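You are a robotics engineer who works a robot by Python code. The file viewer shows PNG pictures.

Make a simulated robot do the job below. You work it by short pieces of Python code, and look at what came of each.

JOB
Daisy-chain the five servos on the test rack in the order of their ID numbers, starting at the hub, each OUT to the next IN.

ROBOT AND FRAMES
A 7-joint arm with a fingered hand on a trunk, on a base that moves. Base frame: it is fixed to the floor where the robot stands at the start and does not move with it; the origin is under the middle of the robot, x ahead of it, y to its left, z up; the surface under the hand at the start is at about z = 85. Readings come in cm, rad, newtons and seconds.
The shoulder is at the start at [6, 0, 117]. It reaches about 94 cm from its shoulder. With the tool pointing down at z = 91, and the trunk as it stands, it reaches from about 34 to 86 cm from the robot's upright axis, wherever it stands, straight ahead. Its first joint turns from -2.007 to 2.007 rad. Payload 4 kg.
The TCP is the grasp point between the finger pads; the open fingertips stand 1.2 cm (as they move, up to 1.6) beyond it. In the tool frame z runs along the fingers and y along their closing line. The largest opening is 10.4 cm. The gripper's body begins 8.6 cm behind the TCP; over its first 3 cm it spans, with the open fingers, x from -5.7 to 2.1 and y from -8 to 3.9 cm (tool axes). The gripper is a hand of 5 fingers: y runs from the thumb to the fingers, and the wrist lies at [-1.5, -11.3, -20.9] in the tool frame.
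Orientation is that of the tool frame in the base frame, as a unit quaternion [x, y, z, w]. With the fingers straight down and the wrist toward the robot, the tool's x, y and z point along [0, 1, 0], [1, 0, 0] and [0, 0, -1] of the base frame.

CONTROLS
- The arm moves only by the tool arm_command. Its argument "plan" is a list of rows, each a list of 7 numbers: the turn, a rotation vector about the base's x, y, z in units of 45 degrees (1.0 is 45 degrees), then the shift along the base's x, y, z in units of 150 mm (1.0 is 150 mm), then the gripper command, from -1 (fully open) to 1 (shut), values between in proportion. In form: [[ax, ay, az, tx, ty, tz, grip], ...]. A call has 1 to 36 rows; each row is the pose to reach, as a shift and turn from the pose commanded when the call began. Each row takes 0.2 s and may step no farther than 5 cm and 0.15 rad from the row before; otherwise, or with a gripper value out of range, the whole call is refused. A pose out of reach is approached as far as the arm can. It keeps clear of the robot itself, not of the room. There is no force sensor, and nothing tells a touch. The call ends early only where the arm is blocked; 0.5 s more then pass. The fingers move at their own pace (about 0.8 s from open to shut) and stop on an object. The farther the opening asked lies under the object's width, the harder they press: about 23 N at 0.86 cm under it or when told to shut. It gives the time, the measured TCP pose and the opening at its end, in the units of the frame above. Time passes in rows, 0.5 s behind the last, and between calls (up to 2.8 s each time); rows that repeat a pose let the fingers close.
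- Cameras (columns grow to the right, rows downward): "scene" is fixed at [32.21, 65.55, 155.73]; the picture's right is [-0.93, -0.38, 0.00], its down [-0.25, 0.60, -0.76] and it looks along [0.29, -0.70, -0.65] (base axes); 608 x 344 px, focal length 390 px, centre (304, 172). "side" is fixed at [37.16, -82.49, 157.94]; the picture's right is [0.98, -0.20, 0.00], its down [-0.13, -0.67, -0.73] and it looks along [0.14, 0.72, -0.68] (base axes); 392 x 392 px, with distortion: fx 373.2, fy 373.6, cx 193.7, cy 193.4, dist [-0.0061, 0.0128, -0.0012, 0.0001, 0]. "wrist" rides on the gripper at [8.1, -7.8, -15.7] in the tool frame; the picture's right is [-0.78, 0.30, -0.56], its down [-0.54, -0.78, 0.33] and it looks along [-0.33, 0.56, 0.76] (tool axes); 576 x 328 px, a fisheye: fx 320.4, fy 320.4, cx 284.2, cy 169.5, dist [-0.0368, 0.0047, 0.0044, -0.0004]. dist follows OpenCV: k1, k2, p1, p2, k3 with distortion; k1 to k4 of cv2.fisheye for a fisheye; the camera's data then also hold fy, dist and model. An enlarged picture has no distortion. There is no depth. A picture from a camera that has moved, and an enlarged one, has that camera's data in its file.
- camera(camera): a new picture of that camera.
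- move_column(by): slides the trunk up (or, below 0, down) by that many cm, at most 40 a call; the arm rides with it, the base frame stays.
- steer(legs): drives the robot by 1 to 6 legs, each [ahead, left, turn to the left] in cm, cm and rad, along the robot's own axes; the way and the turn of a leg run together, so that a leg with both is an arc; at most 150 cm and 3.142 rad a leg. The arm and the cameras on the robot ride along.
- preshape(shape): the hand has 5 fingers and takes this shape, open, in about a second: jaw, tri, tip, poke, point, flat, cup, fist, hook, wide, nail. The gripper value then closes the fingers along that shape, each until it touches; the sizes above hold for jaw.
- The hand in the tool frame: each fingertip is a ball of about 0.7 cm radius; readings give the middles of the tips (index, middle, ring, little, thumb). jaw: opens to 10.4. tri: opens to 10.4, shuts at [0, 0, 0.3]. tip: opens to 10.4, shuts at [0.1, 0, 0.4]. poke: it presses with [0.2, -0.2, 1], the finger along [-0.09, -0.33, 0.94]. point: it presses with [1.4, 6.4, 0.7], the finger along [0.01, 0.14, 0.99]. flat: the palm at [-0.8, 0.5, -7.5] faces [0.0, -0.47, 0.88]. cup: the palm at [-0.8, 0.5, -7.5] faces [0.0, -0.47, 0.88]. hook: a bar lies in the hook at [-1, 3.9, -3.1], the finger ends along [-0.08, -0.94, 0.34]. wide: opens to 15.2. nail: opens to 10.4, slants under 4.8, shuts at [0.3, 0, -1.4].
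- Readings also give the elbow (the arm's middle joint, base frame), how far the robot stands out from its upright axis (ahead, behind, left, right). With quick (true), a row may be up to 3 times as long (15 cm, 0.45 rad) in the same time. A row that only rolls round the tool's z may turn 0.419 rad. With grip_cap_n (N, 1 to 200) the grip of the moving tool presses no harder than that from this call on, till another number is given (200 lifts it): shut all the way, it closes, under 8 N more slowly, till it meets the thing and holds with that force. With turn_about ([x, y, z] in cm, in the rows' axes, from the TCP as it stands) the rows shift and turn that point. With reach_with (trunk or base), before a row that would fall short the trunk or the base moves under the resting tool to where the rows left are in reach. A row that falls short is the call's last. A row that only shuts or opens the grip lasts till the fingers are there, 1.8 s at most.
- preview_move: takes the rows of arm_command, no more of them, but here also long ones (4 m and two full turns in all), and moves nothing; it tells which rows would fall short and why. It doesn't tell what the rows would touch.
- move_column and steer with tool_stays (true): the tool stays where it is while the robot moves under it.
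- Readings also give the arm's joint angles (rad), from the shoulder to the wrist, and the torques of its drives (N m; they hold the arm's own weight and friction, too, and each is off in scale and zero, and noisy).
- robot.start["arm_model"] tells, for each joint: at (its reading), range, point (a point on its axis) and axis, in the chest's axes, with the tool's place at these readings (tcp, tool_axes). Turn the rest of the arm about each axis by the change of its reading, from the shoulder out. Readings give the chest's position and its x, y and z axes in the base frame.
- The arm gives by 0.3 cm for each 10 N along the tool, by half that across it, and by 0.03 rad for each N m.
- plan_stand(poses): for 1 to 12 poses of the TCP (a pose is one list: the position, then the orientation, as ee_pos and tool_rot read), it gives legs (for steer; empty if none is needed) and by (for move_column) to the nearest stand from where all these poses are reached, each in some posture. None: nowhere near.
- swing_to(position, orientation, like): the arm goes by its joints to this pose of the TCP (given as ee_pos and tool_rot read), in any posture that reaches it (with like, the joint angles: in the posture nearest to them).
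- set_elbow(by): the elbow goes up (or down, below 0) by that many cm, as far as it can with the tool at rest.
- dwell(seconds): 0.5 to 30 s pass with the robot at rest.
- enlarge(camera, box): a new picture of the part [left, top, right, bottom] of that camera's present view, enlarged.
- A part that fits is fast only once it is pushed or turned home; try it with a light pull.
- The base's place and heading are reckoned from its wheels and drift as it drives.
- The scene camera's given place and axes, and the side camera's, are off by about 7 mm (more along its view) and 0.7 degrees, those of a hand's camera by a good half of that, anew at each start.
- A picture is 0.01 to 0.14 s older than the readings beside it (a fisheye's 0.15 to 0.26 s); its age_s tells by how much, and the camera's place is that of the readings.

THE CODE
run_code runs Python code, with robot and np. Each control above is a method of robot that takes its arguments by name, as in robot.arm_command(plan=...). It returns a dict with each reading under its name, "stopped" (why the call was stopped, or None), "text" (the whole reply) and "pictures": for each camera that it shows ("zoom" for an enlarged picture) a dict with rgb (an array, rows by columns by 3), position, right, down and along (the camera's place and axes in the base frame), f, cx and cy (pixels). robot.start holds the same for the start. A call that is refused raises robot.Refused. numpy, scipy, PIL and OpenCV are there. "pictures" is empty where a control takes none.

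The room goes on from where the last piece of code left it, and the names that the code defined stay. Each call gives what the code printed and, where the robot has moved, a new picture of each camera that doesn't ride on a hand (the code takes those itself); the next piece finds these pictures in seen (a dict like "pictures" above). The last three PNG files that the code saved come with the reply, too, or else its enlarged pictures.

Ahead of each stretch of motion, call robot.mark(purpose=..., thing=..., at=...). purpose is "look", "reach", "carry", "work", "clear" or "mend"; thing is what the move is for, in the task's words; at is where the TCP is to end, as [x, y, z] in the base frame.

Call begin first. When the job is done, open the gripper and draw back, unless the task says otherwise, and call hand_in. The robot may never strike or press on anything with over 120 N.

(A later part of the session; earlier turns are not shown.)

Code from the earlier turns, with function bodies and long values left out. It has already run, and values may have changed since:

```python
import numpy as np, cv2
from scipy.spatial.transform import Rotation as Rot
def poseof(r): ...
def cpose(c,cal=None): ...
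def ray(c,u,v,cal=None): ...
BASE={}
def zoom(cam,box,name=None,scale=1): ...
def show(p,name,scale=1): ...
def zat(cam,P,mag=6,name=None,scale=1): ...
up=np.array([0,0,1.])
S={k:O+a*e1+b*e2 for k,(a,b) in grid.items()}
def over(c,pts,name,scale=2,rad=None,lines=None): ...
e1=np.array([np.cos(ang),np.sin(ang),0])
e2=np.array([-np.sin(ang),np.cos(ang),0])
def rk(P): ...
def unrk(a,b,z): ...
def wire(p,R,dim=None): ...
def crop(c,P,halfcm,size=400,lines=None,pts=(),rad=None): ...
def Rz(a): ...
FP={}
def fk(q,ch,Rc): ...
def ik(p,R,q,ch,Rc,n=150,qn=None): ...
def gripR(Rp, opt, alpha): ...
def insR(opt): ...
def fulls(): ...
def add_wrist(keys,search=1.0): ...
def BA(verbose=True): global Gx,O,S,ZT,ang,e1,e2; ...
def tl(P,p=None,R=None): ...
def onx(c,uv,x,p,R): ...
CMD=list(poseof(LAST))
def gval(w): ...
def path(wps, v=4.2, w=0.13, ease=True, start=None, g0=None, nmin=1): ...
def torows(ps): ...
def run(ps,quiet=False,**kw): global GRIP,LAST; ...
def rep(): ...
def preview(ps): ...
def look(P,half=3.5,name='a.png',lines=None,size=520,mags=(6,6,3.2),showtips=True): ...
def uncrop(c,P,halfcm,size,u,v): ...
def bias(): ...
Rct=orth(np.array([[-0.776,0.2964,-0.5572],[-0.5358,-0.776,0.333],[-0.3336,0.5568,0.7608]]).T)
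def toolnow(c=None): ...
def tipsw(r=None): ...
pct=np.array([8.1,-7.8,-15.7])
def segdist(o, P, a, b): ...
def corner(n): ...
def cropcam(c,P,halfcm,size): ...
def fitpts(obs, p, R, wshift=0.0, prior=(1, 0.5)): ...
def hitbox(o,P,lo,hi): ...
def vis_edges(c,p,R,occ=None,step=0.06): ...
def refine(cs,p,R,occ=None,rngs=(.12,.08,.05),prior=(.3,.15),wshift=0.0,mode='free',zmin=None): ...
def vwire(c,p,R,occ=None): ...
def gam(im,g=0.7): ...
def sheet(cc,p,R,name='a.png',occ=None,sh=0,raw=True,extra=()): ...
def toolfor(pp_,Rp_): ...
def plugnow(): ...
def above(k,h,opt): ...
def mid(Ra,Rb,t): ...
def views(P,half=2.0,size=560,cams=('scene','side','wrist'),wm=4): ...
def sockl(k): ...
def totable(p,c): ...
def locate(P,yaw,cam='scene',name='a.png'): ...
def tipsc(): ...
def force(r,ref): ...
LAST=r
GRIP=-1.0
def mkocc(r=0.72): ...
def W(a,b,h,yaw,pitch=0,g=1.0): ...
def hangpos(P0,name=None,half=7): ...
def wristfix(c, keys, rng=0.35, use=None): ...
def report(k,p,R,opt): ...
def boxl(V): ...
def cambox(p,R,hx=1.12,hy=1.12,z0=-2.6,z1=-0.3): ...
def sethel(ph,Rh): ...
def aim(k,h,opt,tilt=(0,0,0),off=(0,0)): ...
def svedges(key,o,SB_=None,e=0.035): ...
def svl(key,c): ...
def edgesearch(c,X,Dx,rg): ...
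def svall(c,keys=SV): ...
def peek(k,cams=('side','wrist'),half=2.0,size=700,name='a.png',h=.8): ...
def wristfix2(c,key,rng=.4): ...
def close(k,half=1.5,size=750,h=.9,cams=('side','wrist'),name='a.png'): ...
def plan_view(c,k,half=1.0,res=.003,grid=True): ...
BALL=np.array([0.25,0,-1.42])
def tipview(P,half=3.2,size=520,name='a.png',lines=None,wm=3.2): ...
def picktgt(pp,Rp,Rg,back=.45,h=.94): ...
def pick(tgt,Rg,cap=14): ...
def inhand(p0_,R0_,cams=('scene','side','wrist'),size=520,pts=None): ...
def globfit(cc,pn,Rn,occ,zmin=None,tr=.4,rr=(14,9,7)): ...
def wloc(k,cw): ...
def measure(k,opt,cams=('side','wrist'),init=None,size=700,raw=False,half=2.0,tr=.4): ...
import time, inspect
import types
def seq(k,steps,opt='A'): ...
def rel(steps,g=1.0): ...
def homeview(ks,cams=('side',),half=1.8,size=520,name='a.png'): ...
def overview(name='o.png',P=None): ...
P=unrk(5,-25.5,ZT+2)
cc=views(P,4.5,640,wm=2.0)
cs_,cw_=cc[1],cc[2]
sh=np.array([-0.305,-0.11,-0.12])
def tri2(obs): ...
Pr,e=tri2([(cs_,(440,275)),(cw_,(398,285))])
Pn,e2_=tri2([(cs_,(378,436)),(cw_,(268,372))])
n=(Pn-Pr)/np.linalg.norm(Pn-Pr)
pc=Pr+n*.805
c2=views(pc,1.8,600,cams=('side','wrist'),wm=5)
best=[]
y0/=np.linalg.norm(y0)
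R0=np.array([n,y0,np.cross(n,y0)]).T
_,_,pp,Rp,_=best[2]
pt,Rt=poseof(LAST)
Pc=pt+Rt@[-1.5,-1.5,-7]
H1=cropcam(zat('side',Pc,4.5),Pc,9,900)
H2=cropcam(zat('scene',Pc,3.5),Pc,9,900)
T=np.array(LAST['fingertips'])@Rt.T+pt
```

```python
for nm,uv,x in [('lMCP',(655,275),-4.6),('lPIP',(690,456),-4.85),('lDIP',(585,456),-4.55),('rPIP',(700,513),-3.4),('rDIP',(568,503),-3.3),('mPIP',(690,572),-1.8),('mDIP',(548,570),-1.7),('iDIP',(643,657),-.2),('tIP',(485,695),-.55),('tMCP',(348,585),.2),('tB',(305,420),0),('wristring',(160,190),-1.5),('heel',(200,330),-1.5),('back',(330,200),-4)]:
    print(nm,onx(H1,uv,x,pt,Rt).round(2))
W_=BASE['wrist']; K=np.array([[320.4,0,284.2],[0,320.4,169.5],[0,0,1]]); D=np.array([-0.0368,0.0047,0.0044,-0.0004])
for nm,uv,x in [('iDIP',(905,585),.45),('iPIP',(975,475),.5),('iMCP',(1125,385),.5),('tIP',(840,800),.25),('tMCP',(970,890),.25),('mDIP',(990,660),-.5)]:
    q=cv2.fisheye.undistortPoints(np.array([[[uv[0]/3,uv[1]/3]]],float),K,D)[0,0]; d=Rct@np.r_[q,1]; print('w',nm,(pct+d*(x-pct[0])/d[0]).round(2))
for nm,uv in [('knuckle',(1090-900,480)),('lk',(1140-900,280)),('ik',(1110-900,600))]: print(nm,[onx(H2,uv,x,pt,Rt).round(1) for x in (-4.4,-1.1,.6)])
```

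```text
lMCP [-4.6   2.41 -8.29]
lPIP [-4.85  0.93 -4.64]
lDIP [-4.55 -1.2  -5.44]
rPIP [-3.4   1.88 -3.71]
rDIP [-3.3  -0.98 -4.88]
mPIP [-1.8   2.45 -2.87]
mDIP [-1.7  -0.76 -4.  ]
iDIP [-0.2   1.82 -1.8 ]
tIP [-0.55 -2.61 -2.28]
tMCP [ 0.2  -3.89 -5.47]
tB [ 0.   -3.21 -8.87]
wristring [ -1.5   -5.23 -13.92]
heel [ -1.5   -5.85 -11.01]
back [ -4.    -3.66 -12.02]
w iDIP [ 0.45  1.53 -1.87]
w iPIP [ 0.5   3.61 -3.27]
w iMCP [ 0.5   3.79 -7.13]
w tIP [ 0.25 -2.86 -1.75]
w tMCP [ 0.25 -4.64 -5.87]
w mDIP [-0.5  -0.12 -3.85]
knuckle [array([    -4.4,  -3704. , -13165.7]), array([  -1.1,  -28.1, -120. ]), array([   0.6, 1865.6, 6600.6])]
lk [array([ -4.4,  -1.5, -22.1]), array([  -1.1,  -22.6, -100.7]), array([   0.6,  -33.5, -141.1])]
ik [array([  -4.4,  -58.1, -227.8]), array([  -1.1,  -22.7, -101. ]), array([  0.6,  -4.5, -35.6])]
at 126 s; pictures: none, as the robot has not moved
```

```python
def handpts(op):
    # op 0 shut on a plug .. 1 open 2.3
    L=lambda a,b:np.array(a)*(1-op)+np.array(b)*op
    ch={'index':[(L((.4,.9,-1.35),(.3,1.9,-1.4)),.72),(L((.45,2.4,-1.95),(.45,3.4,-2.2)),.78),(L((.5,4.1,-3.3),(.5,4.8,-3.6)),.85),((.55,3.7,-7.1),1.05)],
     'thumb':[(L((.25,-1.25,-1.5),(.25,-1.9,-1.5)),.75),(L((.25,-3.3,-1.9),(.25,-4.1,-2.0)),.9),(L((.25,-4.4,-5.6),(.25,-4.9,-5.8)),1.2),((0,-3.8,-9.5),1.7)],
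     'middle':[(L((-.87,-.2,-5.7),(-.89,-.41,-4.74)),.72),(L((-1.05,-.3,-3.7),(-1.05,.4,-3.0)),.78),(L((-1.15,2.8,-2.8),(-1.15,3.5,-3.0)),.85),((-1.1,3.9,-7.2),1.05)],
     'ring':[(L((-2.55,-.5,-6.3),(-2.57,-.68,-5.5)),.72),(L((-2.65,-.6,-4.6),(-2.65,0,-3.9)),.78),(L((-2.75,2.2,-3.6),(-2.75,2.8,-3.6)),.85),((-2.8,3.5,-7.6),1.05)],
     'little':[(L((-3.7,-.65,-6.9),(-3.64,-.84,-6.17)),.68),(L((-3.9,-.9,-5.2),(-3.9,-.3,-4.6)),.75),(L((-4.2,1.2,-4.5),(-4.2,1.8,-4.4)),.8),((-4.4,2.6,-8.2),1.0)],
     'palm1':[((.6,2.6,-7.8),1.5),((.2,-3.5,-11.5),2.0)],'palm2':[((-4.4,1.8,-8.6),1.3),((-3.6,-3.5,-11.5),2.1)],
     'wrist':[((-1.5,-5.2,-13.5),3.7),((-1.5,-8.3,-17.2),3.9),((-1.5,-11.3,-20.9),4.6)],
     'stalk':[((1.5,-7.8,-16.5),.6),((7.5,-8.6,-17),.6)],
     'nails':[(L((.35,.85,-.82),(.3,1.85,-.82)),.38),(L((.25,-1.2,-.9),(.25,-1.85,-.9)),.38)]}
    P=[];r=[];nm=[]
    for k,v in ch.items():
        if k=='nails':
            for a,ra in v: P.append(np.array(a,float)); r.append(ra); nm.append(k)
            continue
        for (a,ra),(b,rb) in zip(v[:-1],v[1:]):
            for t in np.linspace(0,1,6): P.append(np.array(a)*(1-t)+np.array(b)*t); r.append(ra*(1-t)+rb*t); nm.append(k)
    for q in cambox(np.zeros(3),np.eye(3)): P.append(q); r.append(0); nm.append('cam')
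    P.append(cambox(np.zeros(3),np.eye(3)).mean(0)); r.append(1.15); nm.append('cam')
    return np.array(P),np.array(r),nm
HP={0:handpts(0),1:handpts(1)}
PLUGGED=['1in','hub']
def obst():
    O={'table':((-28.5,-100,-5),(31.3,19.3,0)),'plate':((-5.5,-28.4,0),(12.3,4.5,.6)),'wall':((32,-100,0),(40,100,100))}
    for k,(a,b) in dict(ID1=(0,0),ID5=(0,-10.5),ID3=(0,-21),HUB=(9,0),ID4=(9,-10.5),ID2=(9,-21)).items():
        O[k]=((a-2.1,b-3.57,0),(a+1.28,b+.97,3.66)); O[k+'f']=((a-1.7,b-3.95,0),(a+.9,b+1.35,2.6))
        if k!='HUB': O[k+'h']=((a-2.45,b-3.2,1.3),(a-2,b-1.2,3.3))
    O['cap']=((-.6,-13.5,3),(.6,-12.7,4.2))
    for k in PLUGGED: a,b,_=rk(S[k]); O['p'+k]=((a-.65,b-.45,3),(a+.65,b+.45,5.3))
    for k,(a,b,r_,h) in dict(ecc=(-14.35,-1.5,.8,1),og=(-11.1,-11.2,2.4,.9),bg=(-13,-23.1,2.4,.9),ring=(-5.8,-40.8,3.4,2),shaft=(-2,-53.5,1.8,3.5)).items(): O[k]=((a-r_,b-r_,0),(a+r_,b+r_,h))
    return O
def clear(p,R,op=1,n=4,skip=()):
    P,r,nm=HP[op]; X=rk(P@R.T+p)-[0,0,ZT]; out=[]
    def sd(X,lo,hi):
        q=np.maximum(np.array(lo)-X,X-np.array(hi)); return np.linalg.norm(np.maximum(q,0),axis=1)+np.minimum(q.max(1),0)
    D={k:sd(X,*v)-r for k,v in obst().items() if k not in skip}
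    t=np.arctan(.7); Y=np.c_[(X[:,0]-5.1)*np.cos(t)-X[:,2]*np.sin(t),X[:,1],(X[:,0]-5.1)*np.sin(t)+X[:,2]*np.cos(t)]
    D['poster']=sd(Y,(-.1,-62,0),(.4,-30.5,34))-r
    for k,d in D.items(): i=d.argmin(); out.append((round(float(d[i]),2),k,nm[i]))
    return sorted(out)[:n]
for opt,als in (('A',(25,30,35,40)),('B',(45,50,55,60))):
  for al in als:
    for dyaw in (0,-10):
      Rq=Rz(np.radians(dyaw))@Rp@Rot.from_rotvec([np.radians(-12),0,0]).as_matrix()
      Rg=gripR(Rq,opt,al); g=pp-.45*Rp[:,0]; print(opt,al,dyaw,clear(g-Rg@BALL,Rg,1,3))
    Ri=gripR(insR(opt),opt,al); print('   ins',clear(S['2in']+up*1.0-Ri@BALL,Ri,0,4), clear(S['2in']+up*1.2-Ri@BALL,Ri,1,3))
```

```text
A 25 0 [(-0.26, 'ID2h', 'middle'), (-0.16, 'ID2', 'middle'), (-0.04, 'poster', 'thumb')]
A 25 -10 [(-0.74, 'ID2h', 'middle'), (-0.56, 'ID2', 'middle'), (0.22, 'ID2f', 'middle')]
   ins [(-1.18, 'ID1', 'cam'), (-0.4, 'ID1f', 'cam'), (0.12, 'ID2', 'index'), (0.58, 'ID1h', 'cam')] [(-0.99, 'ID1', 'cam'), (-0.2, 'ID1f', 'cam'), (0.49, 'ID2', 'thumb')]
A 30 0 [(-0.44, 'ID2h', 'middle'), (-0.34, 'ID2', 'middle'), (-0.06, 'poster', 'thumb')]
A 30 -10 [(-0.81, 'ID2h', 'middle'), (-0.73, 'ID2', 'middle'), (0.06, 'ID2f', 'middle')]
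   ins [(0.12, 'ID2', 'index'), (0.19, 'ID1', 'cam'), (1.18, 'ID2f', 'index'), (1.18, 'ID2h', 'nails')] [(0.39, 'ID1', 'cam'), (0.5, 'ID2', 'thumb'), (1.13, 'ID2h', 'nails')]
A 35 0 [(-0.62, 'ID2h', 'middle'), (-0.52, 'ID2', 'middle'), (-0.08, 'poster', 'thumb')]
A 35 -10 [(-0.9, 'ID2h', 'middle'), (-0.89, 'ID2', 'middle'), (-0.1, 'ID2f', 'middle')]
   ins [(0.12, 'ID2', 'index'), (1.16, 'ID2h', 'nails'), (1.18, 'ID2f', 'index'), (1.54, 'ID1', 'cam')] [(0.5, 'ID2', 'thumb'), (1.11, 'ID2h', 'nails'), (1.57, 'ID2f', 'thumb')]
A 40 0 [(-0.8, 'ID2h', 'middle'), (-0.67, 'ID2', 'middle'), (-0.11, 'poster', 'thumb')]
A 40 -10 [(-1.04, 'ID2', 'middle'), (-0.77, 'ID2h', 'middle'), (-0.26, 'ID2f', 'middle')]
   ins [(0.13, 'ID2', 'index'), (1.15, 'ID2h', 'nails'), (1.19, 'ID2f', 'index'), (2.54, 'p1in', 'cam')] [(0.49, 'ID2', 'nails'), (1.1, 'ID2h', 'nails'), (1.56, 'ID2f', 'nails')]
B 45 0 [(0.28, 'ID2h', 'thumb'), (0.39, 'poster', 'index'), (0.44, 'plate', 'thumb')]
B 45 -10 [(-0.15, 'ID2h', 'thumb'), (0.11, 'ID2', 'thumb'), (0.44, 'plate', 'thumb')]
   ins [(-0.62, 'poster', 'palm2'), (-0.12, 'ID2', 'ring'), (0.97, 'ID2f', 'ring'), (1.03, 'ID2h', 'thumb')] [(-0.59, 'poster', 'palm2'), (0.01, 'ID2', 'ring'), (1.06, 'ID2f', 'ring')]
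B 50 0 [(0.26, 'ID2h', 'thumb'), (0.29, 'poster', 'index'), (0.44, 'plate', 'thumb')]
B 50 -10 [(-0.26, 'ID2h', 'thumb'), (-0.12, 'ID2', 'thumb'), (0.44, 'plate', 'thumb')]
   ins [(-0.26, 'poster', 'palm2'), (0.18, 'ID2', 'ring'), (1.05, 'ID2h', 'thumb'), (1.27, 'ID2f', 'ring')] [(-0.21, 'poster', 'palm2'), (0.33, 'ID2', 'ring'), (1.24, 'ID2h', 'thumb')]
B 55 0 [(0.18, 'poster', 'index'), (0.25, 'ID2h', 'thumb'), (0.43, 'plate', 'thumb')]
B 55 -10 [(-0.36, 'ID2', 'thumb'), (-0.36, 'ID2h', 'thumb'), (0.34, 'ID2f', 'thumb')]
   ins [(0.19, 'ID2', 'nails'), (0.2, 'poster', 'palm2'), (1.08, 'ID2h', 'thumb'), (1.25, 'ID2f', 'nails')] [(0.27, 'poster', 'palm2'), (0.4, 'ID2', 'nails'), (1.25, 'ID2h', 'thumb')]
B 60 0 [(0.03, 'poster', 'index'), (0.2, 'ID2h', 'thumb'), (0.25, 'ID2', 'thumb')]
B 60 -10 [(-0.6, 'ID2', 'thumb'), (-0.46, 'ID2h', 'thumb'), (0.17, 'ID2f', 'thumb')]
   ins [(0.16, 'ID2', 'nails'), (0.59, 'poster', 'palm2'), (1.1, 'ID2h', 'thumb'), (1.22, 'ID2f', 'nails')] [(0.38, 'ID2', 'nails'), (0.6, 'poster', 'palm2'), (1.26, 'ID2h', 'thumb')]
at 126 s; pictures: none, as the robot has not moved
```

```python
def boxlines(lo,hi):
    c=[unrk(a,b,ZT+h) for a in (lo[0],hi[0]) for b in (lo[1],hi[1]) for h in (lo[2],hi[2])]
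    return [(c[i],c[j]) for i in range(8) for j in range(i+1,8) if bin(i^j).count('1')==1]
Ls=[(unrk(5.1,-30.5,ZT),unrk(5.1+.7*14,-30.5,ZT+14)),(unrk(5.1,-30.5,ZT),unrk(5.1,-36,ZT))]
O=obst(); Ls+=boxlines(*O['ID2'])+boxlines(*O['ID2f'])+boxlines(*O['ID2h'])+boxlines(*O['plate'])
P=unrk(8,-28,ZT+4); c3=views(P,7,800,cams=('scene','side'))
show(np.hstack([over(dict(c,rgb=gam(c['rgb'])),(),None,1,None,Ls) for c in c3]),'a.png')
cw2=cropcam(zat('wrist',unrk(6,-28,ZT+2),3),unrk(6,-28,ZT+2),4.5,800); cw2['position']=np.array(cw2['position'])-sh
show(over(dict(cw2,rgb=gam(cw2['rgb'])),(),None,1,None,Ls[:-12]),'b.png')
```

```text
Traceback (most recent call last):
  File "code144", line 6, in <module>
    O=obst(); Ls+=boxlines(*O['ID2'])+boxlines(*O['ID2f'])+boxlines(*O['ID2h'])+boxlines(*O['plate'])
                  ~~~~~~~~^^^^^^^^^^^
  File "code144", line 3, in boxlines
    c=[unrk(a,b,ZT+h) for a in (lo[0],hi[0]) for b in (lo[1],hi[1]) for h in (lo[2],hi[2])]
       ~~~~^^^^^^^^^^
  File "code8", line 28, in unrk
    def unrk(a,b,z): return np.array([O[0],O[1],0])+a*e1+b*e2+z*up
                                      ~^^^
KeyError: 0
at 126 s; pictures: none, as the robot has not moved
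```

```python
O=S['1in'].copy(); print({k:rk(v).round(3).tolist() for k,v in S.items()})
import dis
def gl(code):
    s={i.argval for i in dis.get_instructions(code) if i.opname=='LOAD_GLOBAL'}
    for c_ in code.co_consts:
        if isinstance(c_,types.CodeType): s|=gl(c_)
    return s
use={}
for k,v in list(globals().items()):
    if isinstance(v,types.FunctionType) and v.__globals__ is globals():
        for nme in gl(v.__code__):
            if nme in globals() and not callable(globals()[nme]) and not isinstance(globals()[nme],types.ModuleType): use.setdefault(nme,[]).append(k)
for k,v in use.items(): print(k,type(globals()[k]).__name__,v[:7])
print(rk(pp))
```

```text
{'1in': [0.0, 0.0, 88.644], '1out': [0.0, -2.6, 88.644], '5in': [-0.0, -10.5, 88.644], '3in': [-0.0, -21.0, 88.644], '3out': [-0.0, -23.6, 88.644], 'hub': [9.0, -2.6, 88.644], '4in': [9.0, -10.5, 88.644], '4out': [9.0, -13.1, 88.644], '2in': [9.0, -21.0, 88.644], '2out': [9.0, -23.6, 88.644]}
robot Robot ['zoom', 'full', 'run', 'preview']
CAL dict ['cpose', 'BA', 'fulls']
BASE dict ['full', 'zat', 'toolnow']
e2 ndarray ['rectify', 'fit_socket', 'rk', 'unrk', 'insR', 'rep', 'sockl']
e1 ndarray ['rectify', 'fit_socket', 'rk', 'unrk', 'rep', 'sockl', 'force']
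ZT float64 ['BA', 'locate', 'totable', 'W', 'svall', 'picktgt', 'overview']
FP dict ['BA', 'res']
S dict ['BA', 'add_wrist', 'above', 'sockl', 'wristfix', 'report', 'aim']
OBS list ['BA', 'add_wrist']
FPK dict ['BA']
OBS_old list ['BA']
FPA dict ['BA']
grid dict ['BA']
O ndarray ['BA', 'rk', 'unrk']
KNOWN_old list ['BA']
KNOWN list ['BA']
ang float64 ['BA', 'locate', 'W']
Gx ndarray ['BA']
up ndarray ['unrk', 'insR', 'above', 'aim', 'measure', 'svedges', 'peek']
DIM ndarray ['fitplug', 'wire', 'corner', 'vis_edges', 'homeview']
data list ['res']
ks list ['res']
TA ndarray ['fk']
JA ndarray ['fk']
TC ndarray ['fk']
qat ndarray ['fk']
JP ndarray ['fk']
JR ndarray ['ik']
p1 ndarray ['tl']
R1 ndarray ['tl']
CMD list ['path', 'torows', 'run', 'rep', 'bias', 'plugnow', 'tipsc']
GRIP float ['path', 'pick']
LOG list ['run']
st dict ['rep']
LAST dict ['rep', 'tipsw', 'bias', 'mkocc', 'tipsc']
Rct ndarray ['toolnow', 'cambox']
pct ndarray ['toolnow', 'cambox']
HELD list ['toolfor', 'plugnow', 'sethel']
NOSE float64 ['above', 'report', 'aim']
SB ndarray ['svedges', 'svall']
SV dict ['svedges', 'wristfix2', 'svall']
SK dict ['close', 'wloc']
BALL ndarray ['picktgt']
PLUGGED list ['obst']
HP dict ['clear']
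[  5.748 -26.576  87.092]
at 126 s; pictures: none, as the robot has not moved
```

```python
Ls=[(unrk(5.1,-30.5,ZT),unrk(5.1+.7*14,-30.5,ZT+14)),(unrk(5.1,-30.5,ZT),unrk(5.1,-36,ZT))]
OB=obst(); Ls+=boxlines(*OB['ID2'])+boxlines(*OB['ID2f'])+boxlines(*OB['ID2h'])+boxlines(*OB['plate'])
P=unrk(8,-28,ZT+4); c3=views(P,7,800,cams=('scene','side'))
show(np.hstack([over(dict(c,rgb=gam(c['rgb'])),(),None,1,None,Ls) for c in c3]),'a.png')
cw2=cropcam(zat('wrist',unrk(6,-28,ZT+2),3),unrk(6,-28,ZT+2),4.5,800); cw2['position']=np.array(cw2['position'])-sh
show(over(dict(cw2,rgb=gam(cw2['rgb'])),(),None,1,None,Ls[:-12]),'b.png')
```

```text
at 126 s; pictures: a.png, b.png
```

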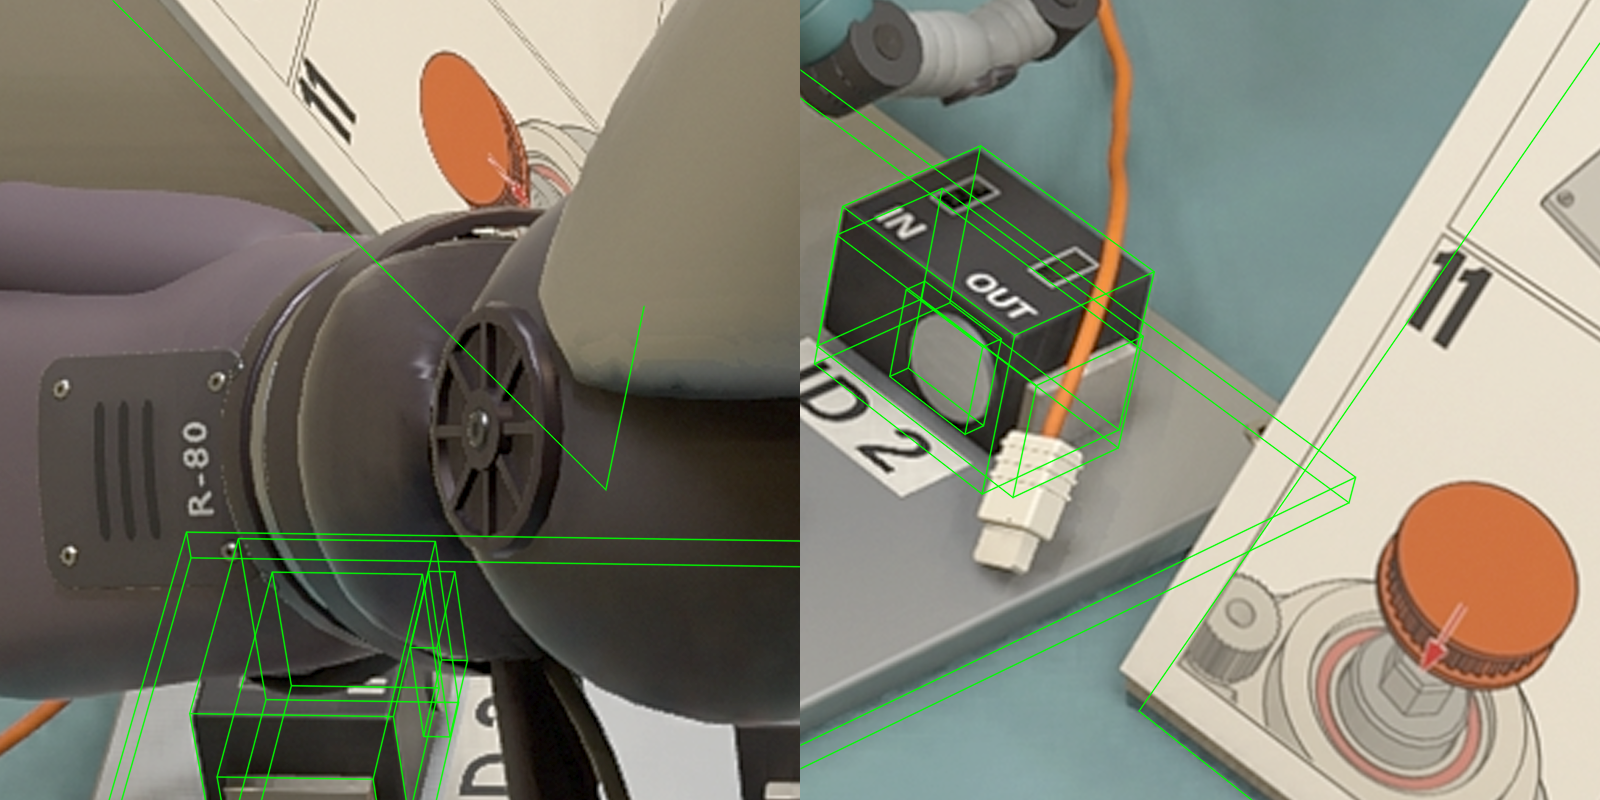

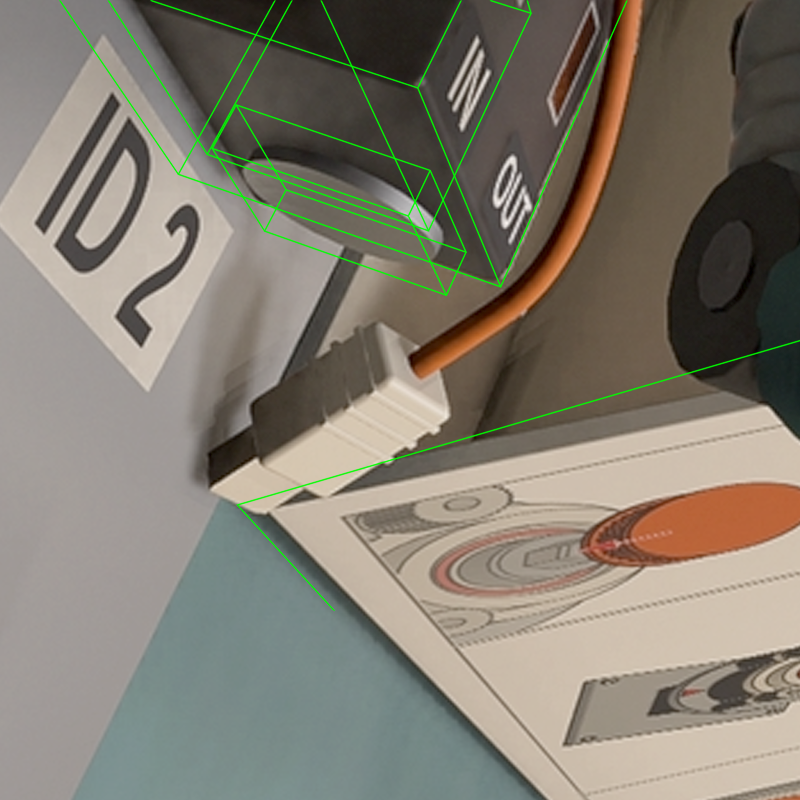

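```python
Pb,e_=tri2([(c3[1],(320,668)),(cw2,(272,510))]); print(rk(Pb),e_)
def plane(c,u1,u2):
    o,d1=ray(c,*u1); _,d2=ray(c,*u2); n_=np.cross(d1,d2); return o,n_/np.linalg.norm(n_)
pl=[plane(c3[1],(320,668),(723,0)),plane(cw2,(272,510),(765,403)),plane(c3[0],(172,0),(408,222))]
for h in (.5,4,8,12):
    A_=np.array([n_[:2] for o,n_ in pl]); b_=np.array([n_@o-n_[2]*(ZT+h) for o,n_ in pl]); xy=np.linalg.lstsq(A_,b_,rcond=None)[0]; print(h,rk(np.r_[xy,ZT+h]),A_@xy-b_)
o,d=ray(c3[1],520,798); print('foot',rk(o+d*(Pb[2]-o[2])/d[2]))
o,d=ray(c3[1],200,620); print('plate edge',rk(o+d*(ZT+.6-o[2])/d[2]))
```

```text
[  5.078 -29.938  85.592] [0.03, 0.03]
0.5 [  4.536 -30.349  85.477] [0.155 0.517 0.531]
4 [  6.745 -30.13   88.977] [0.106 0.353 0.363]
8 [  9.27  -29.879  92.977] [0.05  0.166 0.17 ]
12 [ 11.795 -29.628  96.977] [-0.007 -0.022 -0.023]
foot [  5.532 -34.293  85.592]
plate edge [  4.187 -27.836  85.577]
at 126 s; pictures: none, as the robot has not moved
```

```python
src=inspect.getsource(clear)
src=src.replace("t=np.arctan(.7); Y=np.c_[(X[:,0]-5.1)*np.cos(t)-X[:,2]*np.sin(t),X[:,1],(X[:,0]-5.1)*np.sin(t)+X[:,2]*np.cos(t)]","Y=(X-[5.08,-29.94,.6])@RPOST").replace("(-.1,-62,0),(.4,-30.5,34)","(0,-30,-.5),(.6,0,34)")
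v3=np.array([11.8-5.08,-29.5+29.94,11.4]); v3/=np.linalg.norm(v3); v2=np.array([-.45,4.35,0]); v2-=v3*(v2@v3); v2/=np.linalg.norm(v2); RPOST=np.array([np.cross(v2,v3),v2,v3]).T
def clear(p,R,op=1,n=4,skip=()):
    P,r,nm=HP[op]; X=rk(P@R.T+p)-[0,0,ZT]; out=[]
    def sd(X,lo,hi):
        q=np.maximum(np.array(lo)-X,X-np.array(hi)); return np.linalg.norm(np.maximum(q,0),axis=1)+np.minimum(q.max(1),0)
    D={k:sd(X,*v)-r for k,v in obst().items() if k not in skip}
    D['poster']=sd((X-[5.08,-29.94,.6])@RPOST,(0,-30,-.5),(.6,0,34))-r
    for k,d in D.items(): i=d.argmin(); out.append((round(float(d[i]),2),k,nm[i]))
    return sorted(out)[:n]
for opt,als in (('A',(15,20,25,30,35)),('B',(30,40,50,60))):
  for al in als:
    res_=[]
    for ro in (-18,-9,0,9):
      for yw in (-15,-8,0,8,15):
        Rq=Rp@Rot.from_rotvec(np.radians([ro,0,yw])).as_matrix(); Rg=gripR(Rq,opt,al); g=pp-.4*Rp[:,0]
        c_=clear(g-Rg@BALL,Rg,1,2); res_.append((c_[0][0],ro,yw,c_))
    print(opt,al,max(res_))
po,Ro=FP['orangea']; fulls()
c=cropcam(zat('scene',unrk(23,-4,ZT),3),unrk(23,-4,ZT),9,900); show(gam(c['rgb']),'a.png'); cS=c
```

```text
A 15 (-0.23, -9, -15, [(-0.23, 'poster', 'thumb'), (-0.08, 'ID2', 'middle')])
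A 20 (-0.25, -9, -15, [(-0.25, 'ID2', 'middle'), (-0.25, 'poster', 'thumb')])
A 25 (-0.41, -9, -15, [(-0.41, 'ID2', 'middle'), (-0.26, 'poster', 'thumb')])
A 30 (-0.55, -9, 0, [(-0.55, 'ID2h', 'middle'), (-0.49, 'poster', 'thumb')])
A 35 (-0.66, -9, -15, [(-0.66, 'ID2', 'middle'), (-0.3, 'ID2h', 'middle')])
B 30 (-0.14, -9, 8, [(-0.14, 'plate', 'thumb'), (-0.07, 'poster', 'index')])
B 40 (-0.17, -9, 8, [(-0.17, 'poster', 'index'), (-0.13, 'plate', 'thumb')])
B 50 (-0.2, 0, 0, [(-0.2, 'plate', 'thumb'), (-0.1, 'ID2h', 'thumb')])
B 60 (-0.44, -18, 15, [(-0.44, 'poster', 'index'), (0.0, 'plate', 'thumb')])
at 126 s; pictures: a.png
```

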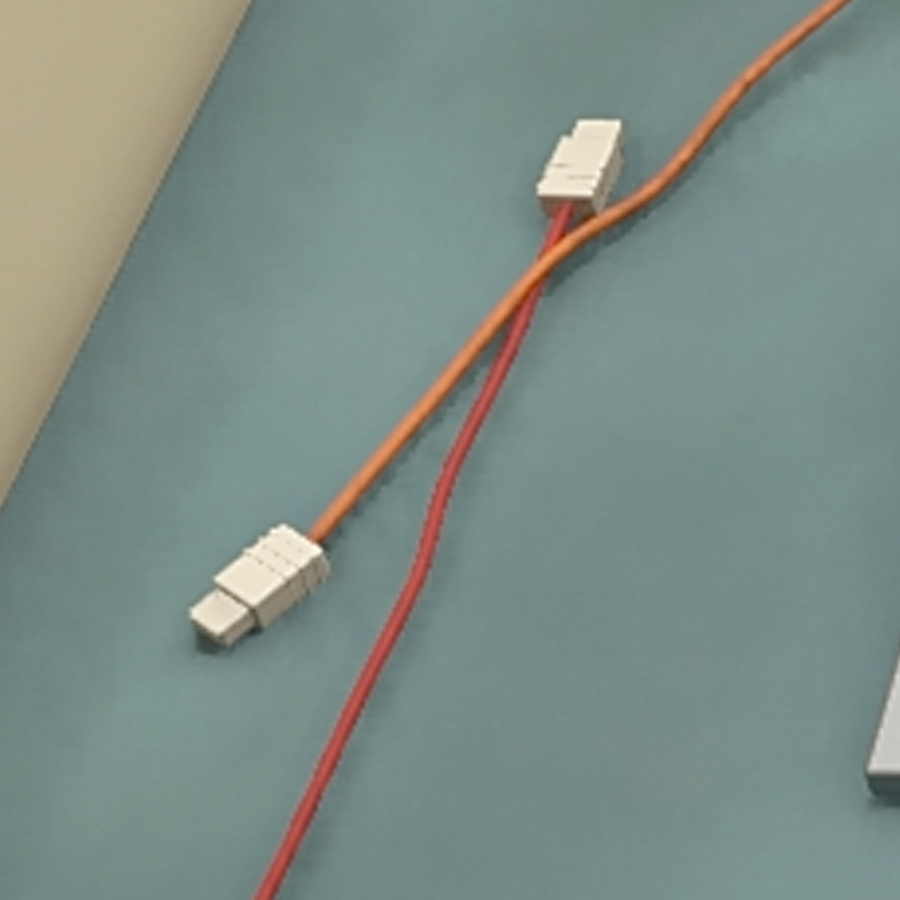

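```python
def onh(c,uv,h):
    o,d=ray(c,*uv); return o+d*(ZT+h-o[2])/d[2]
ptilt,Rtilt=pp.copy(),Rp.copy()
Pa=onh(cS,(272,575),.4); Pb=onh(cS,(218,620),.4); d=Pb-Pa
pp,Rp=locate(Pa,np.arctan2(d[1],d[0]))
for uv in [(420,575),(385,645),(445,480)]: print('red cord in plug frame',((onh(cS,uv,.13)-pp)@Rp).round(2))
Rg=gripR(Rp,'A',30); g,tgt=picktgt(pp,Rp,Rg,.4,.85); print(rk(tgt),clear(tgt,Rg,1))
g2=gval(2.05); p0_,R0_=CMD[0].copy(),CMD[1].copy()
ps=path([(p0_+2.5*up+1.5*e2+.5*e1,mid(R0_,Rg,.1),gval(1.2)),(unrk(19,-8,ZT+9),mid(R0_,Rg,.65),g2),(tgt+up*3.2-.3*e2,Rg,g2),(tgt+up*1.2,Rg,g2)],v=3.8,w=.135)
print(len(ps),min(clear(p_,R_,1)[0] for p_,R_,_ in ps[:-1])); preview(ps)
```

```text
plug [25.209 -0.438 85.377] yaw 57.6 {'n': [177], 'med': 0.011, 'shift': array([0., 0., 0.])}
red cord in plug frame [-1.68  2.09 -0.27]
red cord in plug frame [-0.18  2.89 -0.27]
red cord in plug frame [-3.56  0.6  -0.27]
[25.259 -0.359 84.472] [(-0.02, 'table', 'nails'), (2.57, 'wall', 'index'), (4.74, 'phub', 'wrist'), (5.56, 'HUB', 'wrist')]
14 (2.55, 'wall', 'index')
every row is in reach
fingertips at the last pose, as now bent (base frame): [[88.4, 26.6, 87.3], [87.4, 23.3, 90.4], [86.9, 21.6, 90.2], [86.5, 20.4, 90.1], [87.3, 26.4, 87.2]]
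at 126 s; pictures: scene, side, a.png
```

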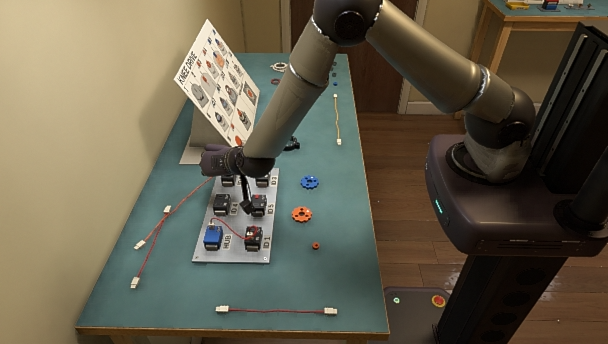

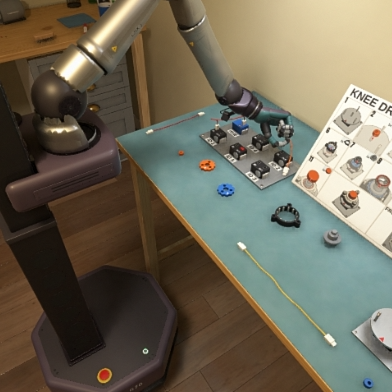

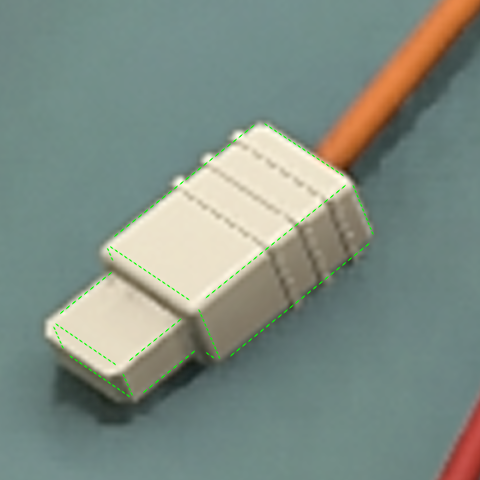

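```python
robot.mark(purpose='mend',thing='other plug of the orange cable, after the first slipped',at=[float(x) for x in tgt])
ps=path([(p0_+2.5*up+1.5*e2+.5*e1,mid(R0_,Rg,.1),gval(1.2)),(unrk(19,-8,ZT+9),mid(R0_,Rg,.65),g2),(tgt+up*3.2-.3*e2,Rg,g2),(tgt+up*1.2,Rg,g2)],v=3.8,w=.135)
run(ps+[(tgt+up*.45,Rg,g2),(tgt,Rg,g2)]); REF=LAST
```

```text
t 129.3 tcp [25.438 -0.261 84.47 ] err [ 0.179  0.099 -0.002] rot [-0.04 -0.09  0.08] w 1.92 tips [0.24, 1.75, -1.32] [0.33, -1.76, -1.49] 
 q [-0.241, 1.29, -0.372, 1.161, 2.14, 0.202, -1.054] tau [-0.42, -28.04, -3.52, -4.4, 0.2, 0.33, 0.0] elbow [-14.   2. 127.]
["joints allow a turn about the tool's z of: [1.396, -1.745]"]
at 129 s; pictures: scene, side
```

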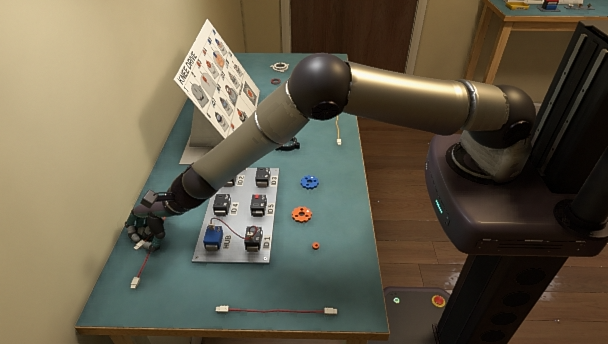

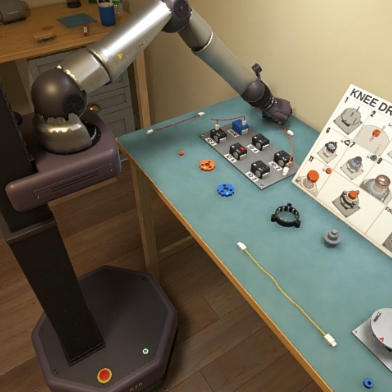

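```python
cc=tipview(pp+up*.3,2.8,640,lines=wire(pp,Rp),wm=3.2)
show(np.hstack([gam(c['rgb']) for c in cc]),'b.png')
```

```text
tips [[26.494 -1.68  85.735]
 [23.528  0.197 85.927]]
at 129 s; pictures: a.png, b.png
```

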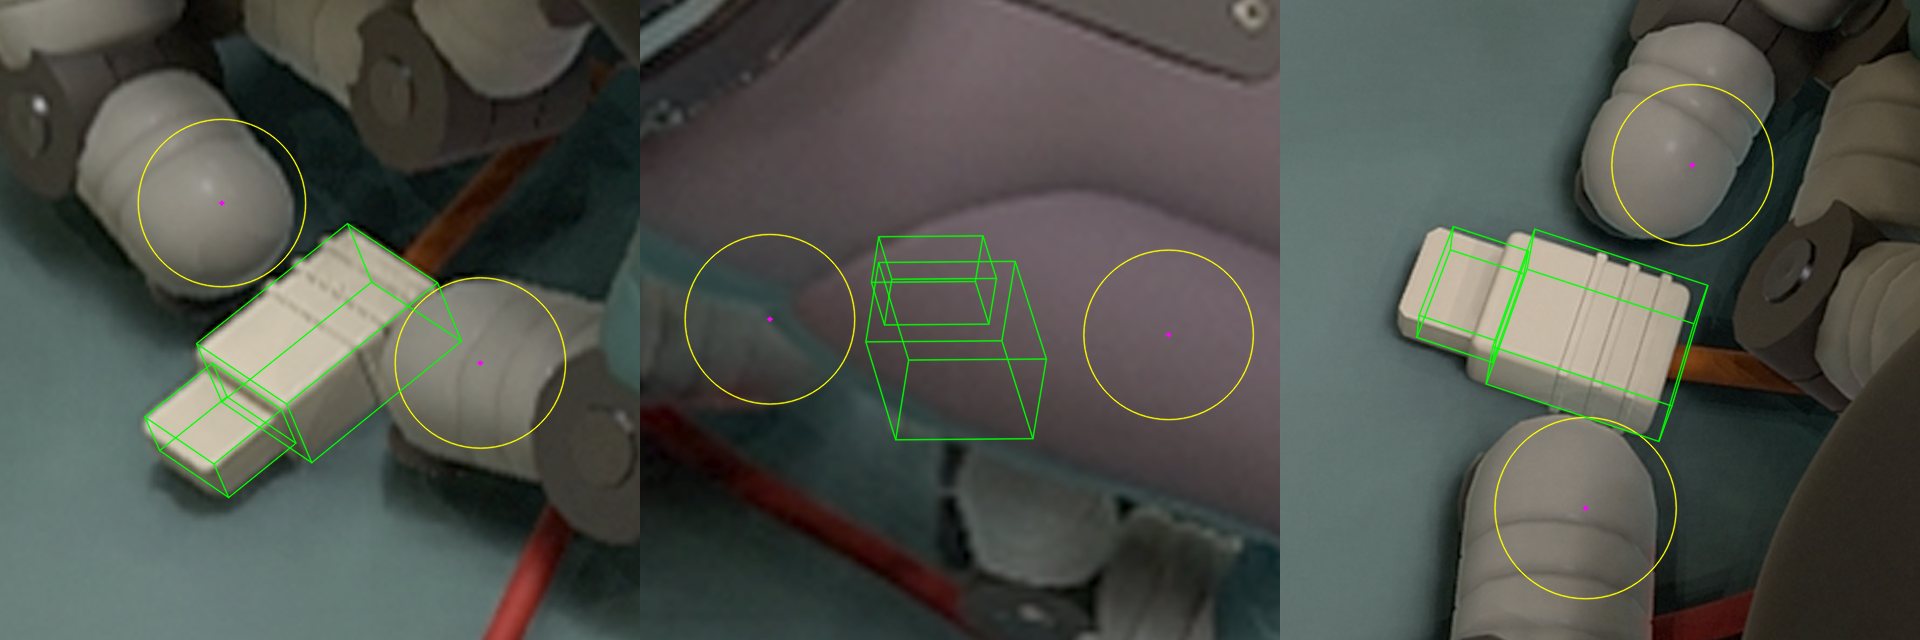

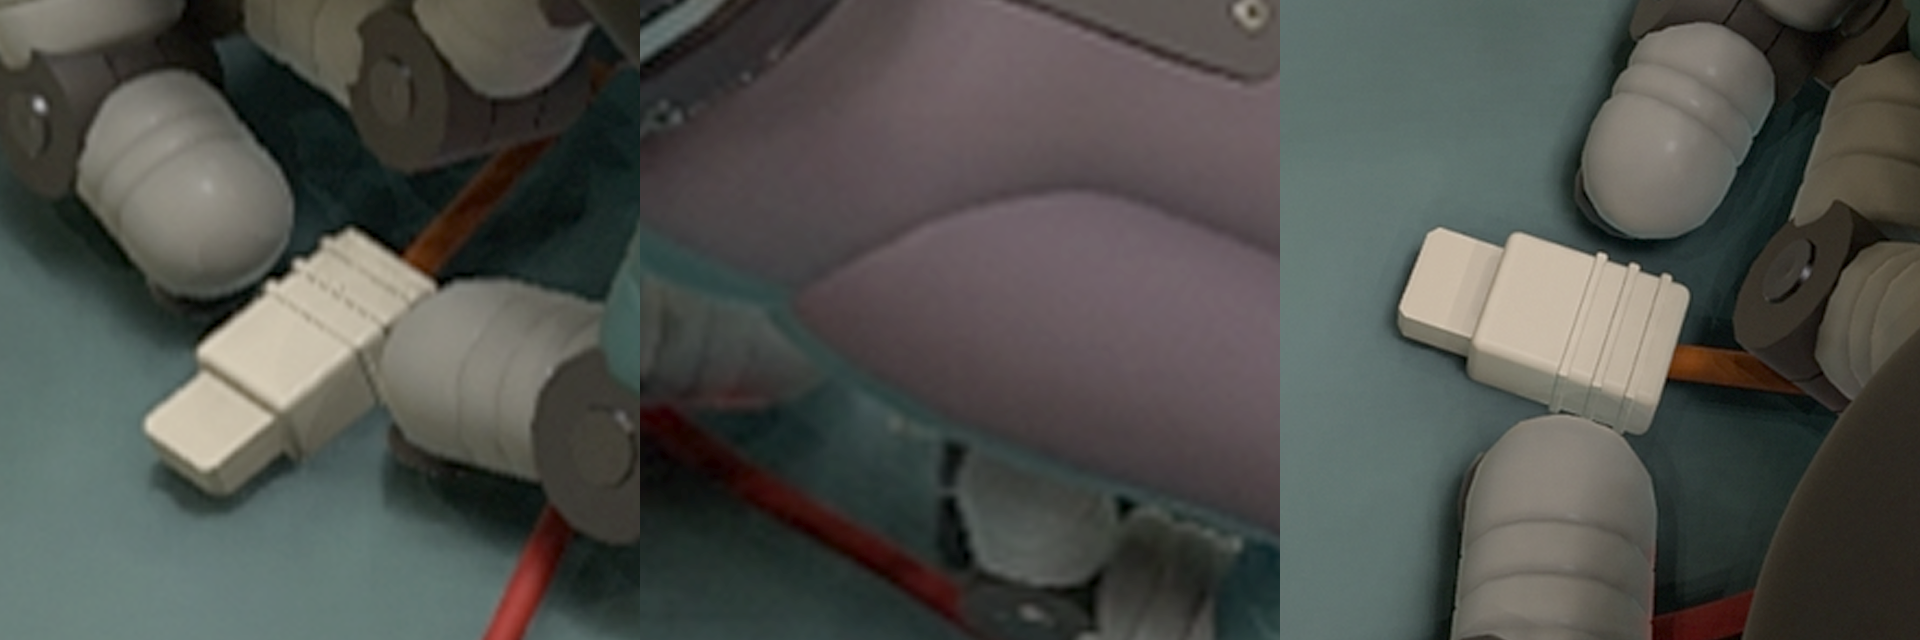

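```python
t2=CMD[0]-.17*Rp[:,0]-.25*up
run([(CMD[0]-.15*Rp[:,0]-.05*up,Rg,GRIP),(t2,Rg,GRIP),(t2,Rg,1.0)],grip_cap_n=7); print(force(LAST,REF))
run([(t2+up*.3,Rg,1.0),(t2+up*1.0,Rg,1.0),(t2+up*1.8,Rg,1.0)])
P0=pp+up*1.45
```

```text
t 130.8 tcp [25.217 -0.55  84.53 ] err [ 0.049 -0.047  0.308] rot [-0.06 -0.24  0.04] w 0.99 tips [0.29, 1.07, -1.33] [0.35, -1.34, -1.47] 
 q [-0.246, 1.293, -0.386, 1.164, 2.159, 0.211, -1.061] tau [-0.45, -24.92, -2.96, -3.35, -0.02, 0.15, -0.07] elbow [-15.   2. 127.]
["joints allow a turn about the tool's z of: [1.396, -1.745]"]
[-2.1 -0.2  5.3]
t 131.9 tcp [25.134 -0.571 86.05 ] err [-0.034 -0.068  0.028] rot [ 0.03 -0.17  0.06] w 0.7 tips [0.45, 1.0, -1.37] [0.31, -1.33, -1.5] 
 q [-0.211, 1.236, -0.318, 1.192, 2.114, 0.175, -1.086] tau [-0.21, -28.66, -2.32, -4.11, 0.05, 0.24, -0.02] elbow [-15.   1. 129.]
["joints allow a turn about the tool's z of: [0.0, -1.745]"]
at 132 s; pictures: scene, side
```

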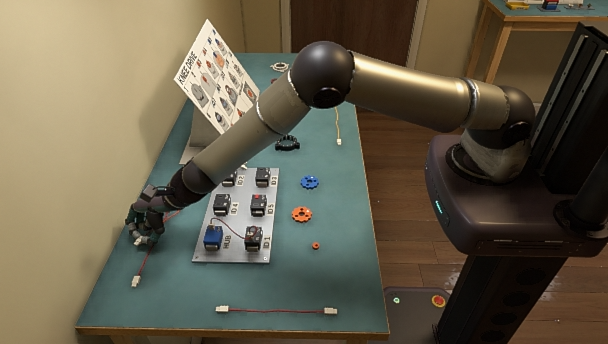

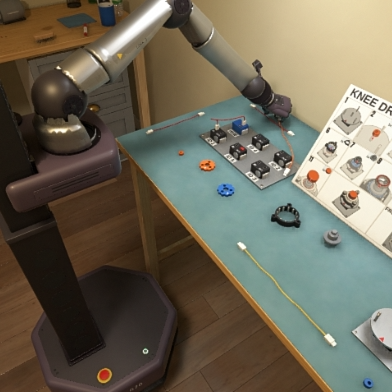

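```python
ph,Rh,cc=inhand(P0,Rp,cams=('scene','wrist'),size=700)
show(np.hstack([gam(c['rgb']) for c in cc]),'b.png')
print('tips in plug frame',(tipsc()[[0,4]]-ph)@Rh)
```

```text
[24.612 -0.067 87.435] [0.001 0.476 5.668] {'n': [131, 119], 'med': 0.009, 'shift': array([ 0.   , -0.295,  0.28 ])} in tool [ 0.767 -0.703 -1.188]
tips in plug frame [[-0.532 -1.658 -0.005]
 [-0.487  0.679  0.037]]
at 132 s; pictures: a.png, b.png
```

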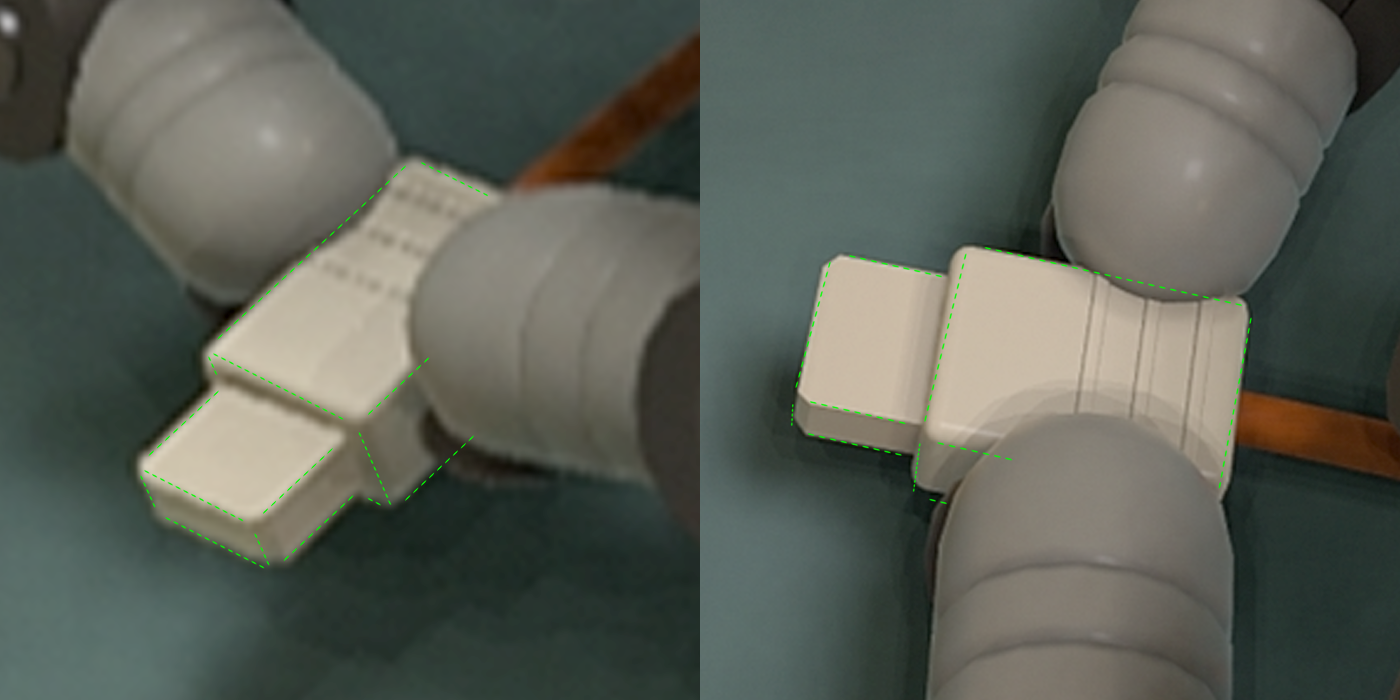

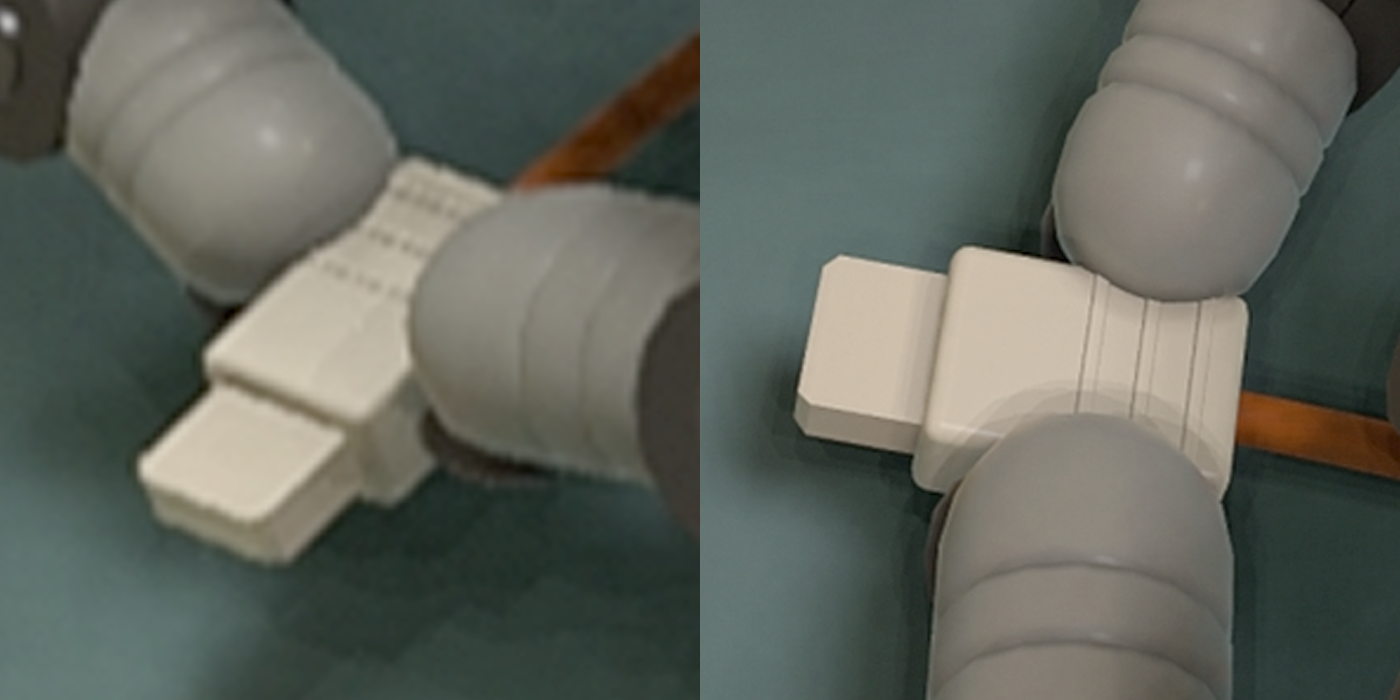

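```python
ph=unrk(24.88,-.45,86.93); sethel(ph,Rh)
ps=path([W(23.5,-3,12,68,0),W(19,-9,25,86,0),W(15.3,-14.5,34.5,104,0),W(17,-11,40,120,0)],v=3.6,w=.11)
print(len(ps),min(clear(p_,R_,0)[0] for p_,R_,_ in ps)); preview(ps)
robot.mark(purpose='mend',thing='orange cable: lift its loose end off ID2',at=[float(x) for x in ps[-1][0]])
run(ps)
```

```text
15 (3.29, 'wall', 'index')
every row is in reach
fingertips at the last pose, as now bent (base frame): [[85.6, 14.7, 125.5], [86.8, 11.5, 128.5], [88.0, 10.1, 128.2], [88.8, 9.2, 128.2], [84.1, 13.0, 125.6]]
t 135.5 tcp [ 17.214 -10.742 124.13 ] err [0.015 0.039 0.06 ] rot [-0.17  0.03 -0.27] w 0.7 tips [0.45, 1.0, -1.37] [0.31, -1.33, -1.5] 
 q [0.25, 0.908, -0.258, 0.595, 1.004, 1.517, -0.632] tau [0.15, -27.03, 0.08, -5.95, 1.27, 0.01, 0.04] elbow [-21. -13. 139.]
["joints allow a turn about the tool's z of: [1.396, -0.349]"]
at 135 s; pictures: scene, side
```

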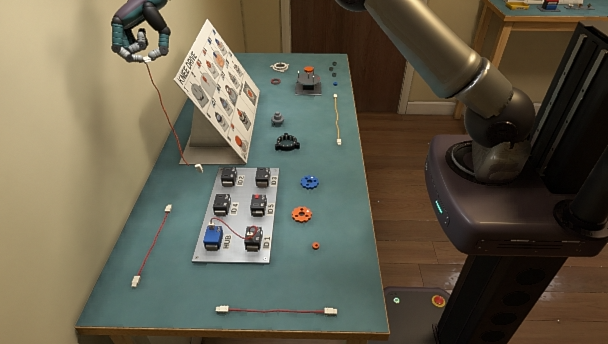

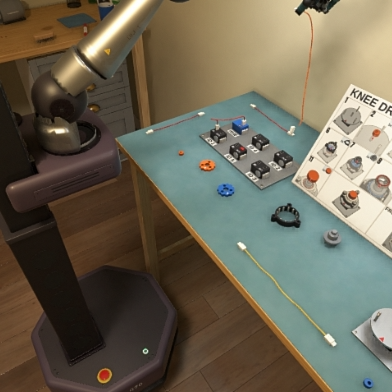

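```python
fulls()
ca=zoom('scene',[150,138,251,195]); cb=zoom('side',[265,95,330,160])
pn,Rn=plugnow(); cw=cropcam(zat('wrist',pn,4),pn,2.5,500)
show(np.hstack([cv2.resize(ca['rgb'],(ca['rgb'].shape[1]*500//ca['rgb'].shape[0],500)),cv2.resize(cb['rgb'],(500,500)),cw['rgb']]),'a.png'); print(ca['rgb'].shape,cb['rgb'].shape)
```

```text
(344, 608, 3) (392, 392, 3)
at 138 s; pictures: a.png
```

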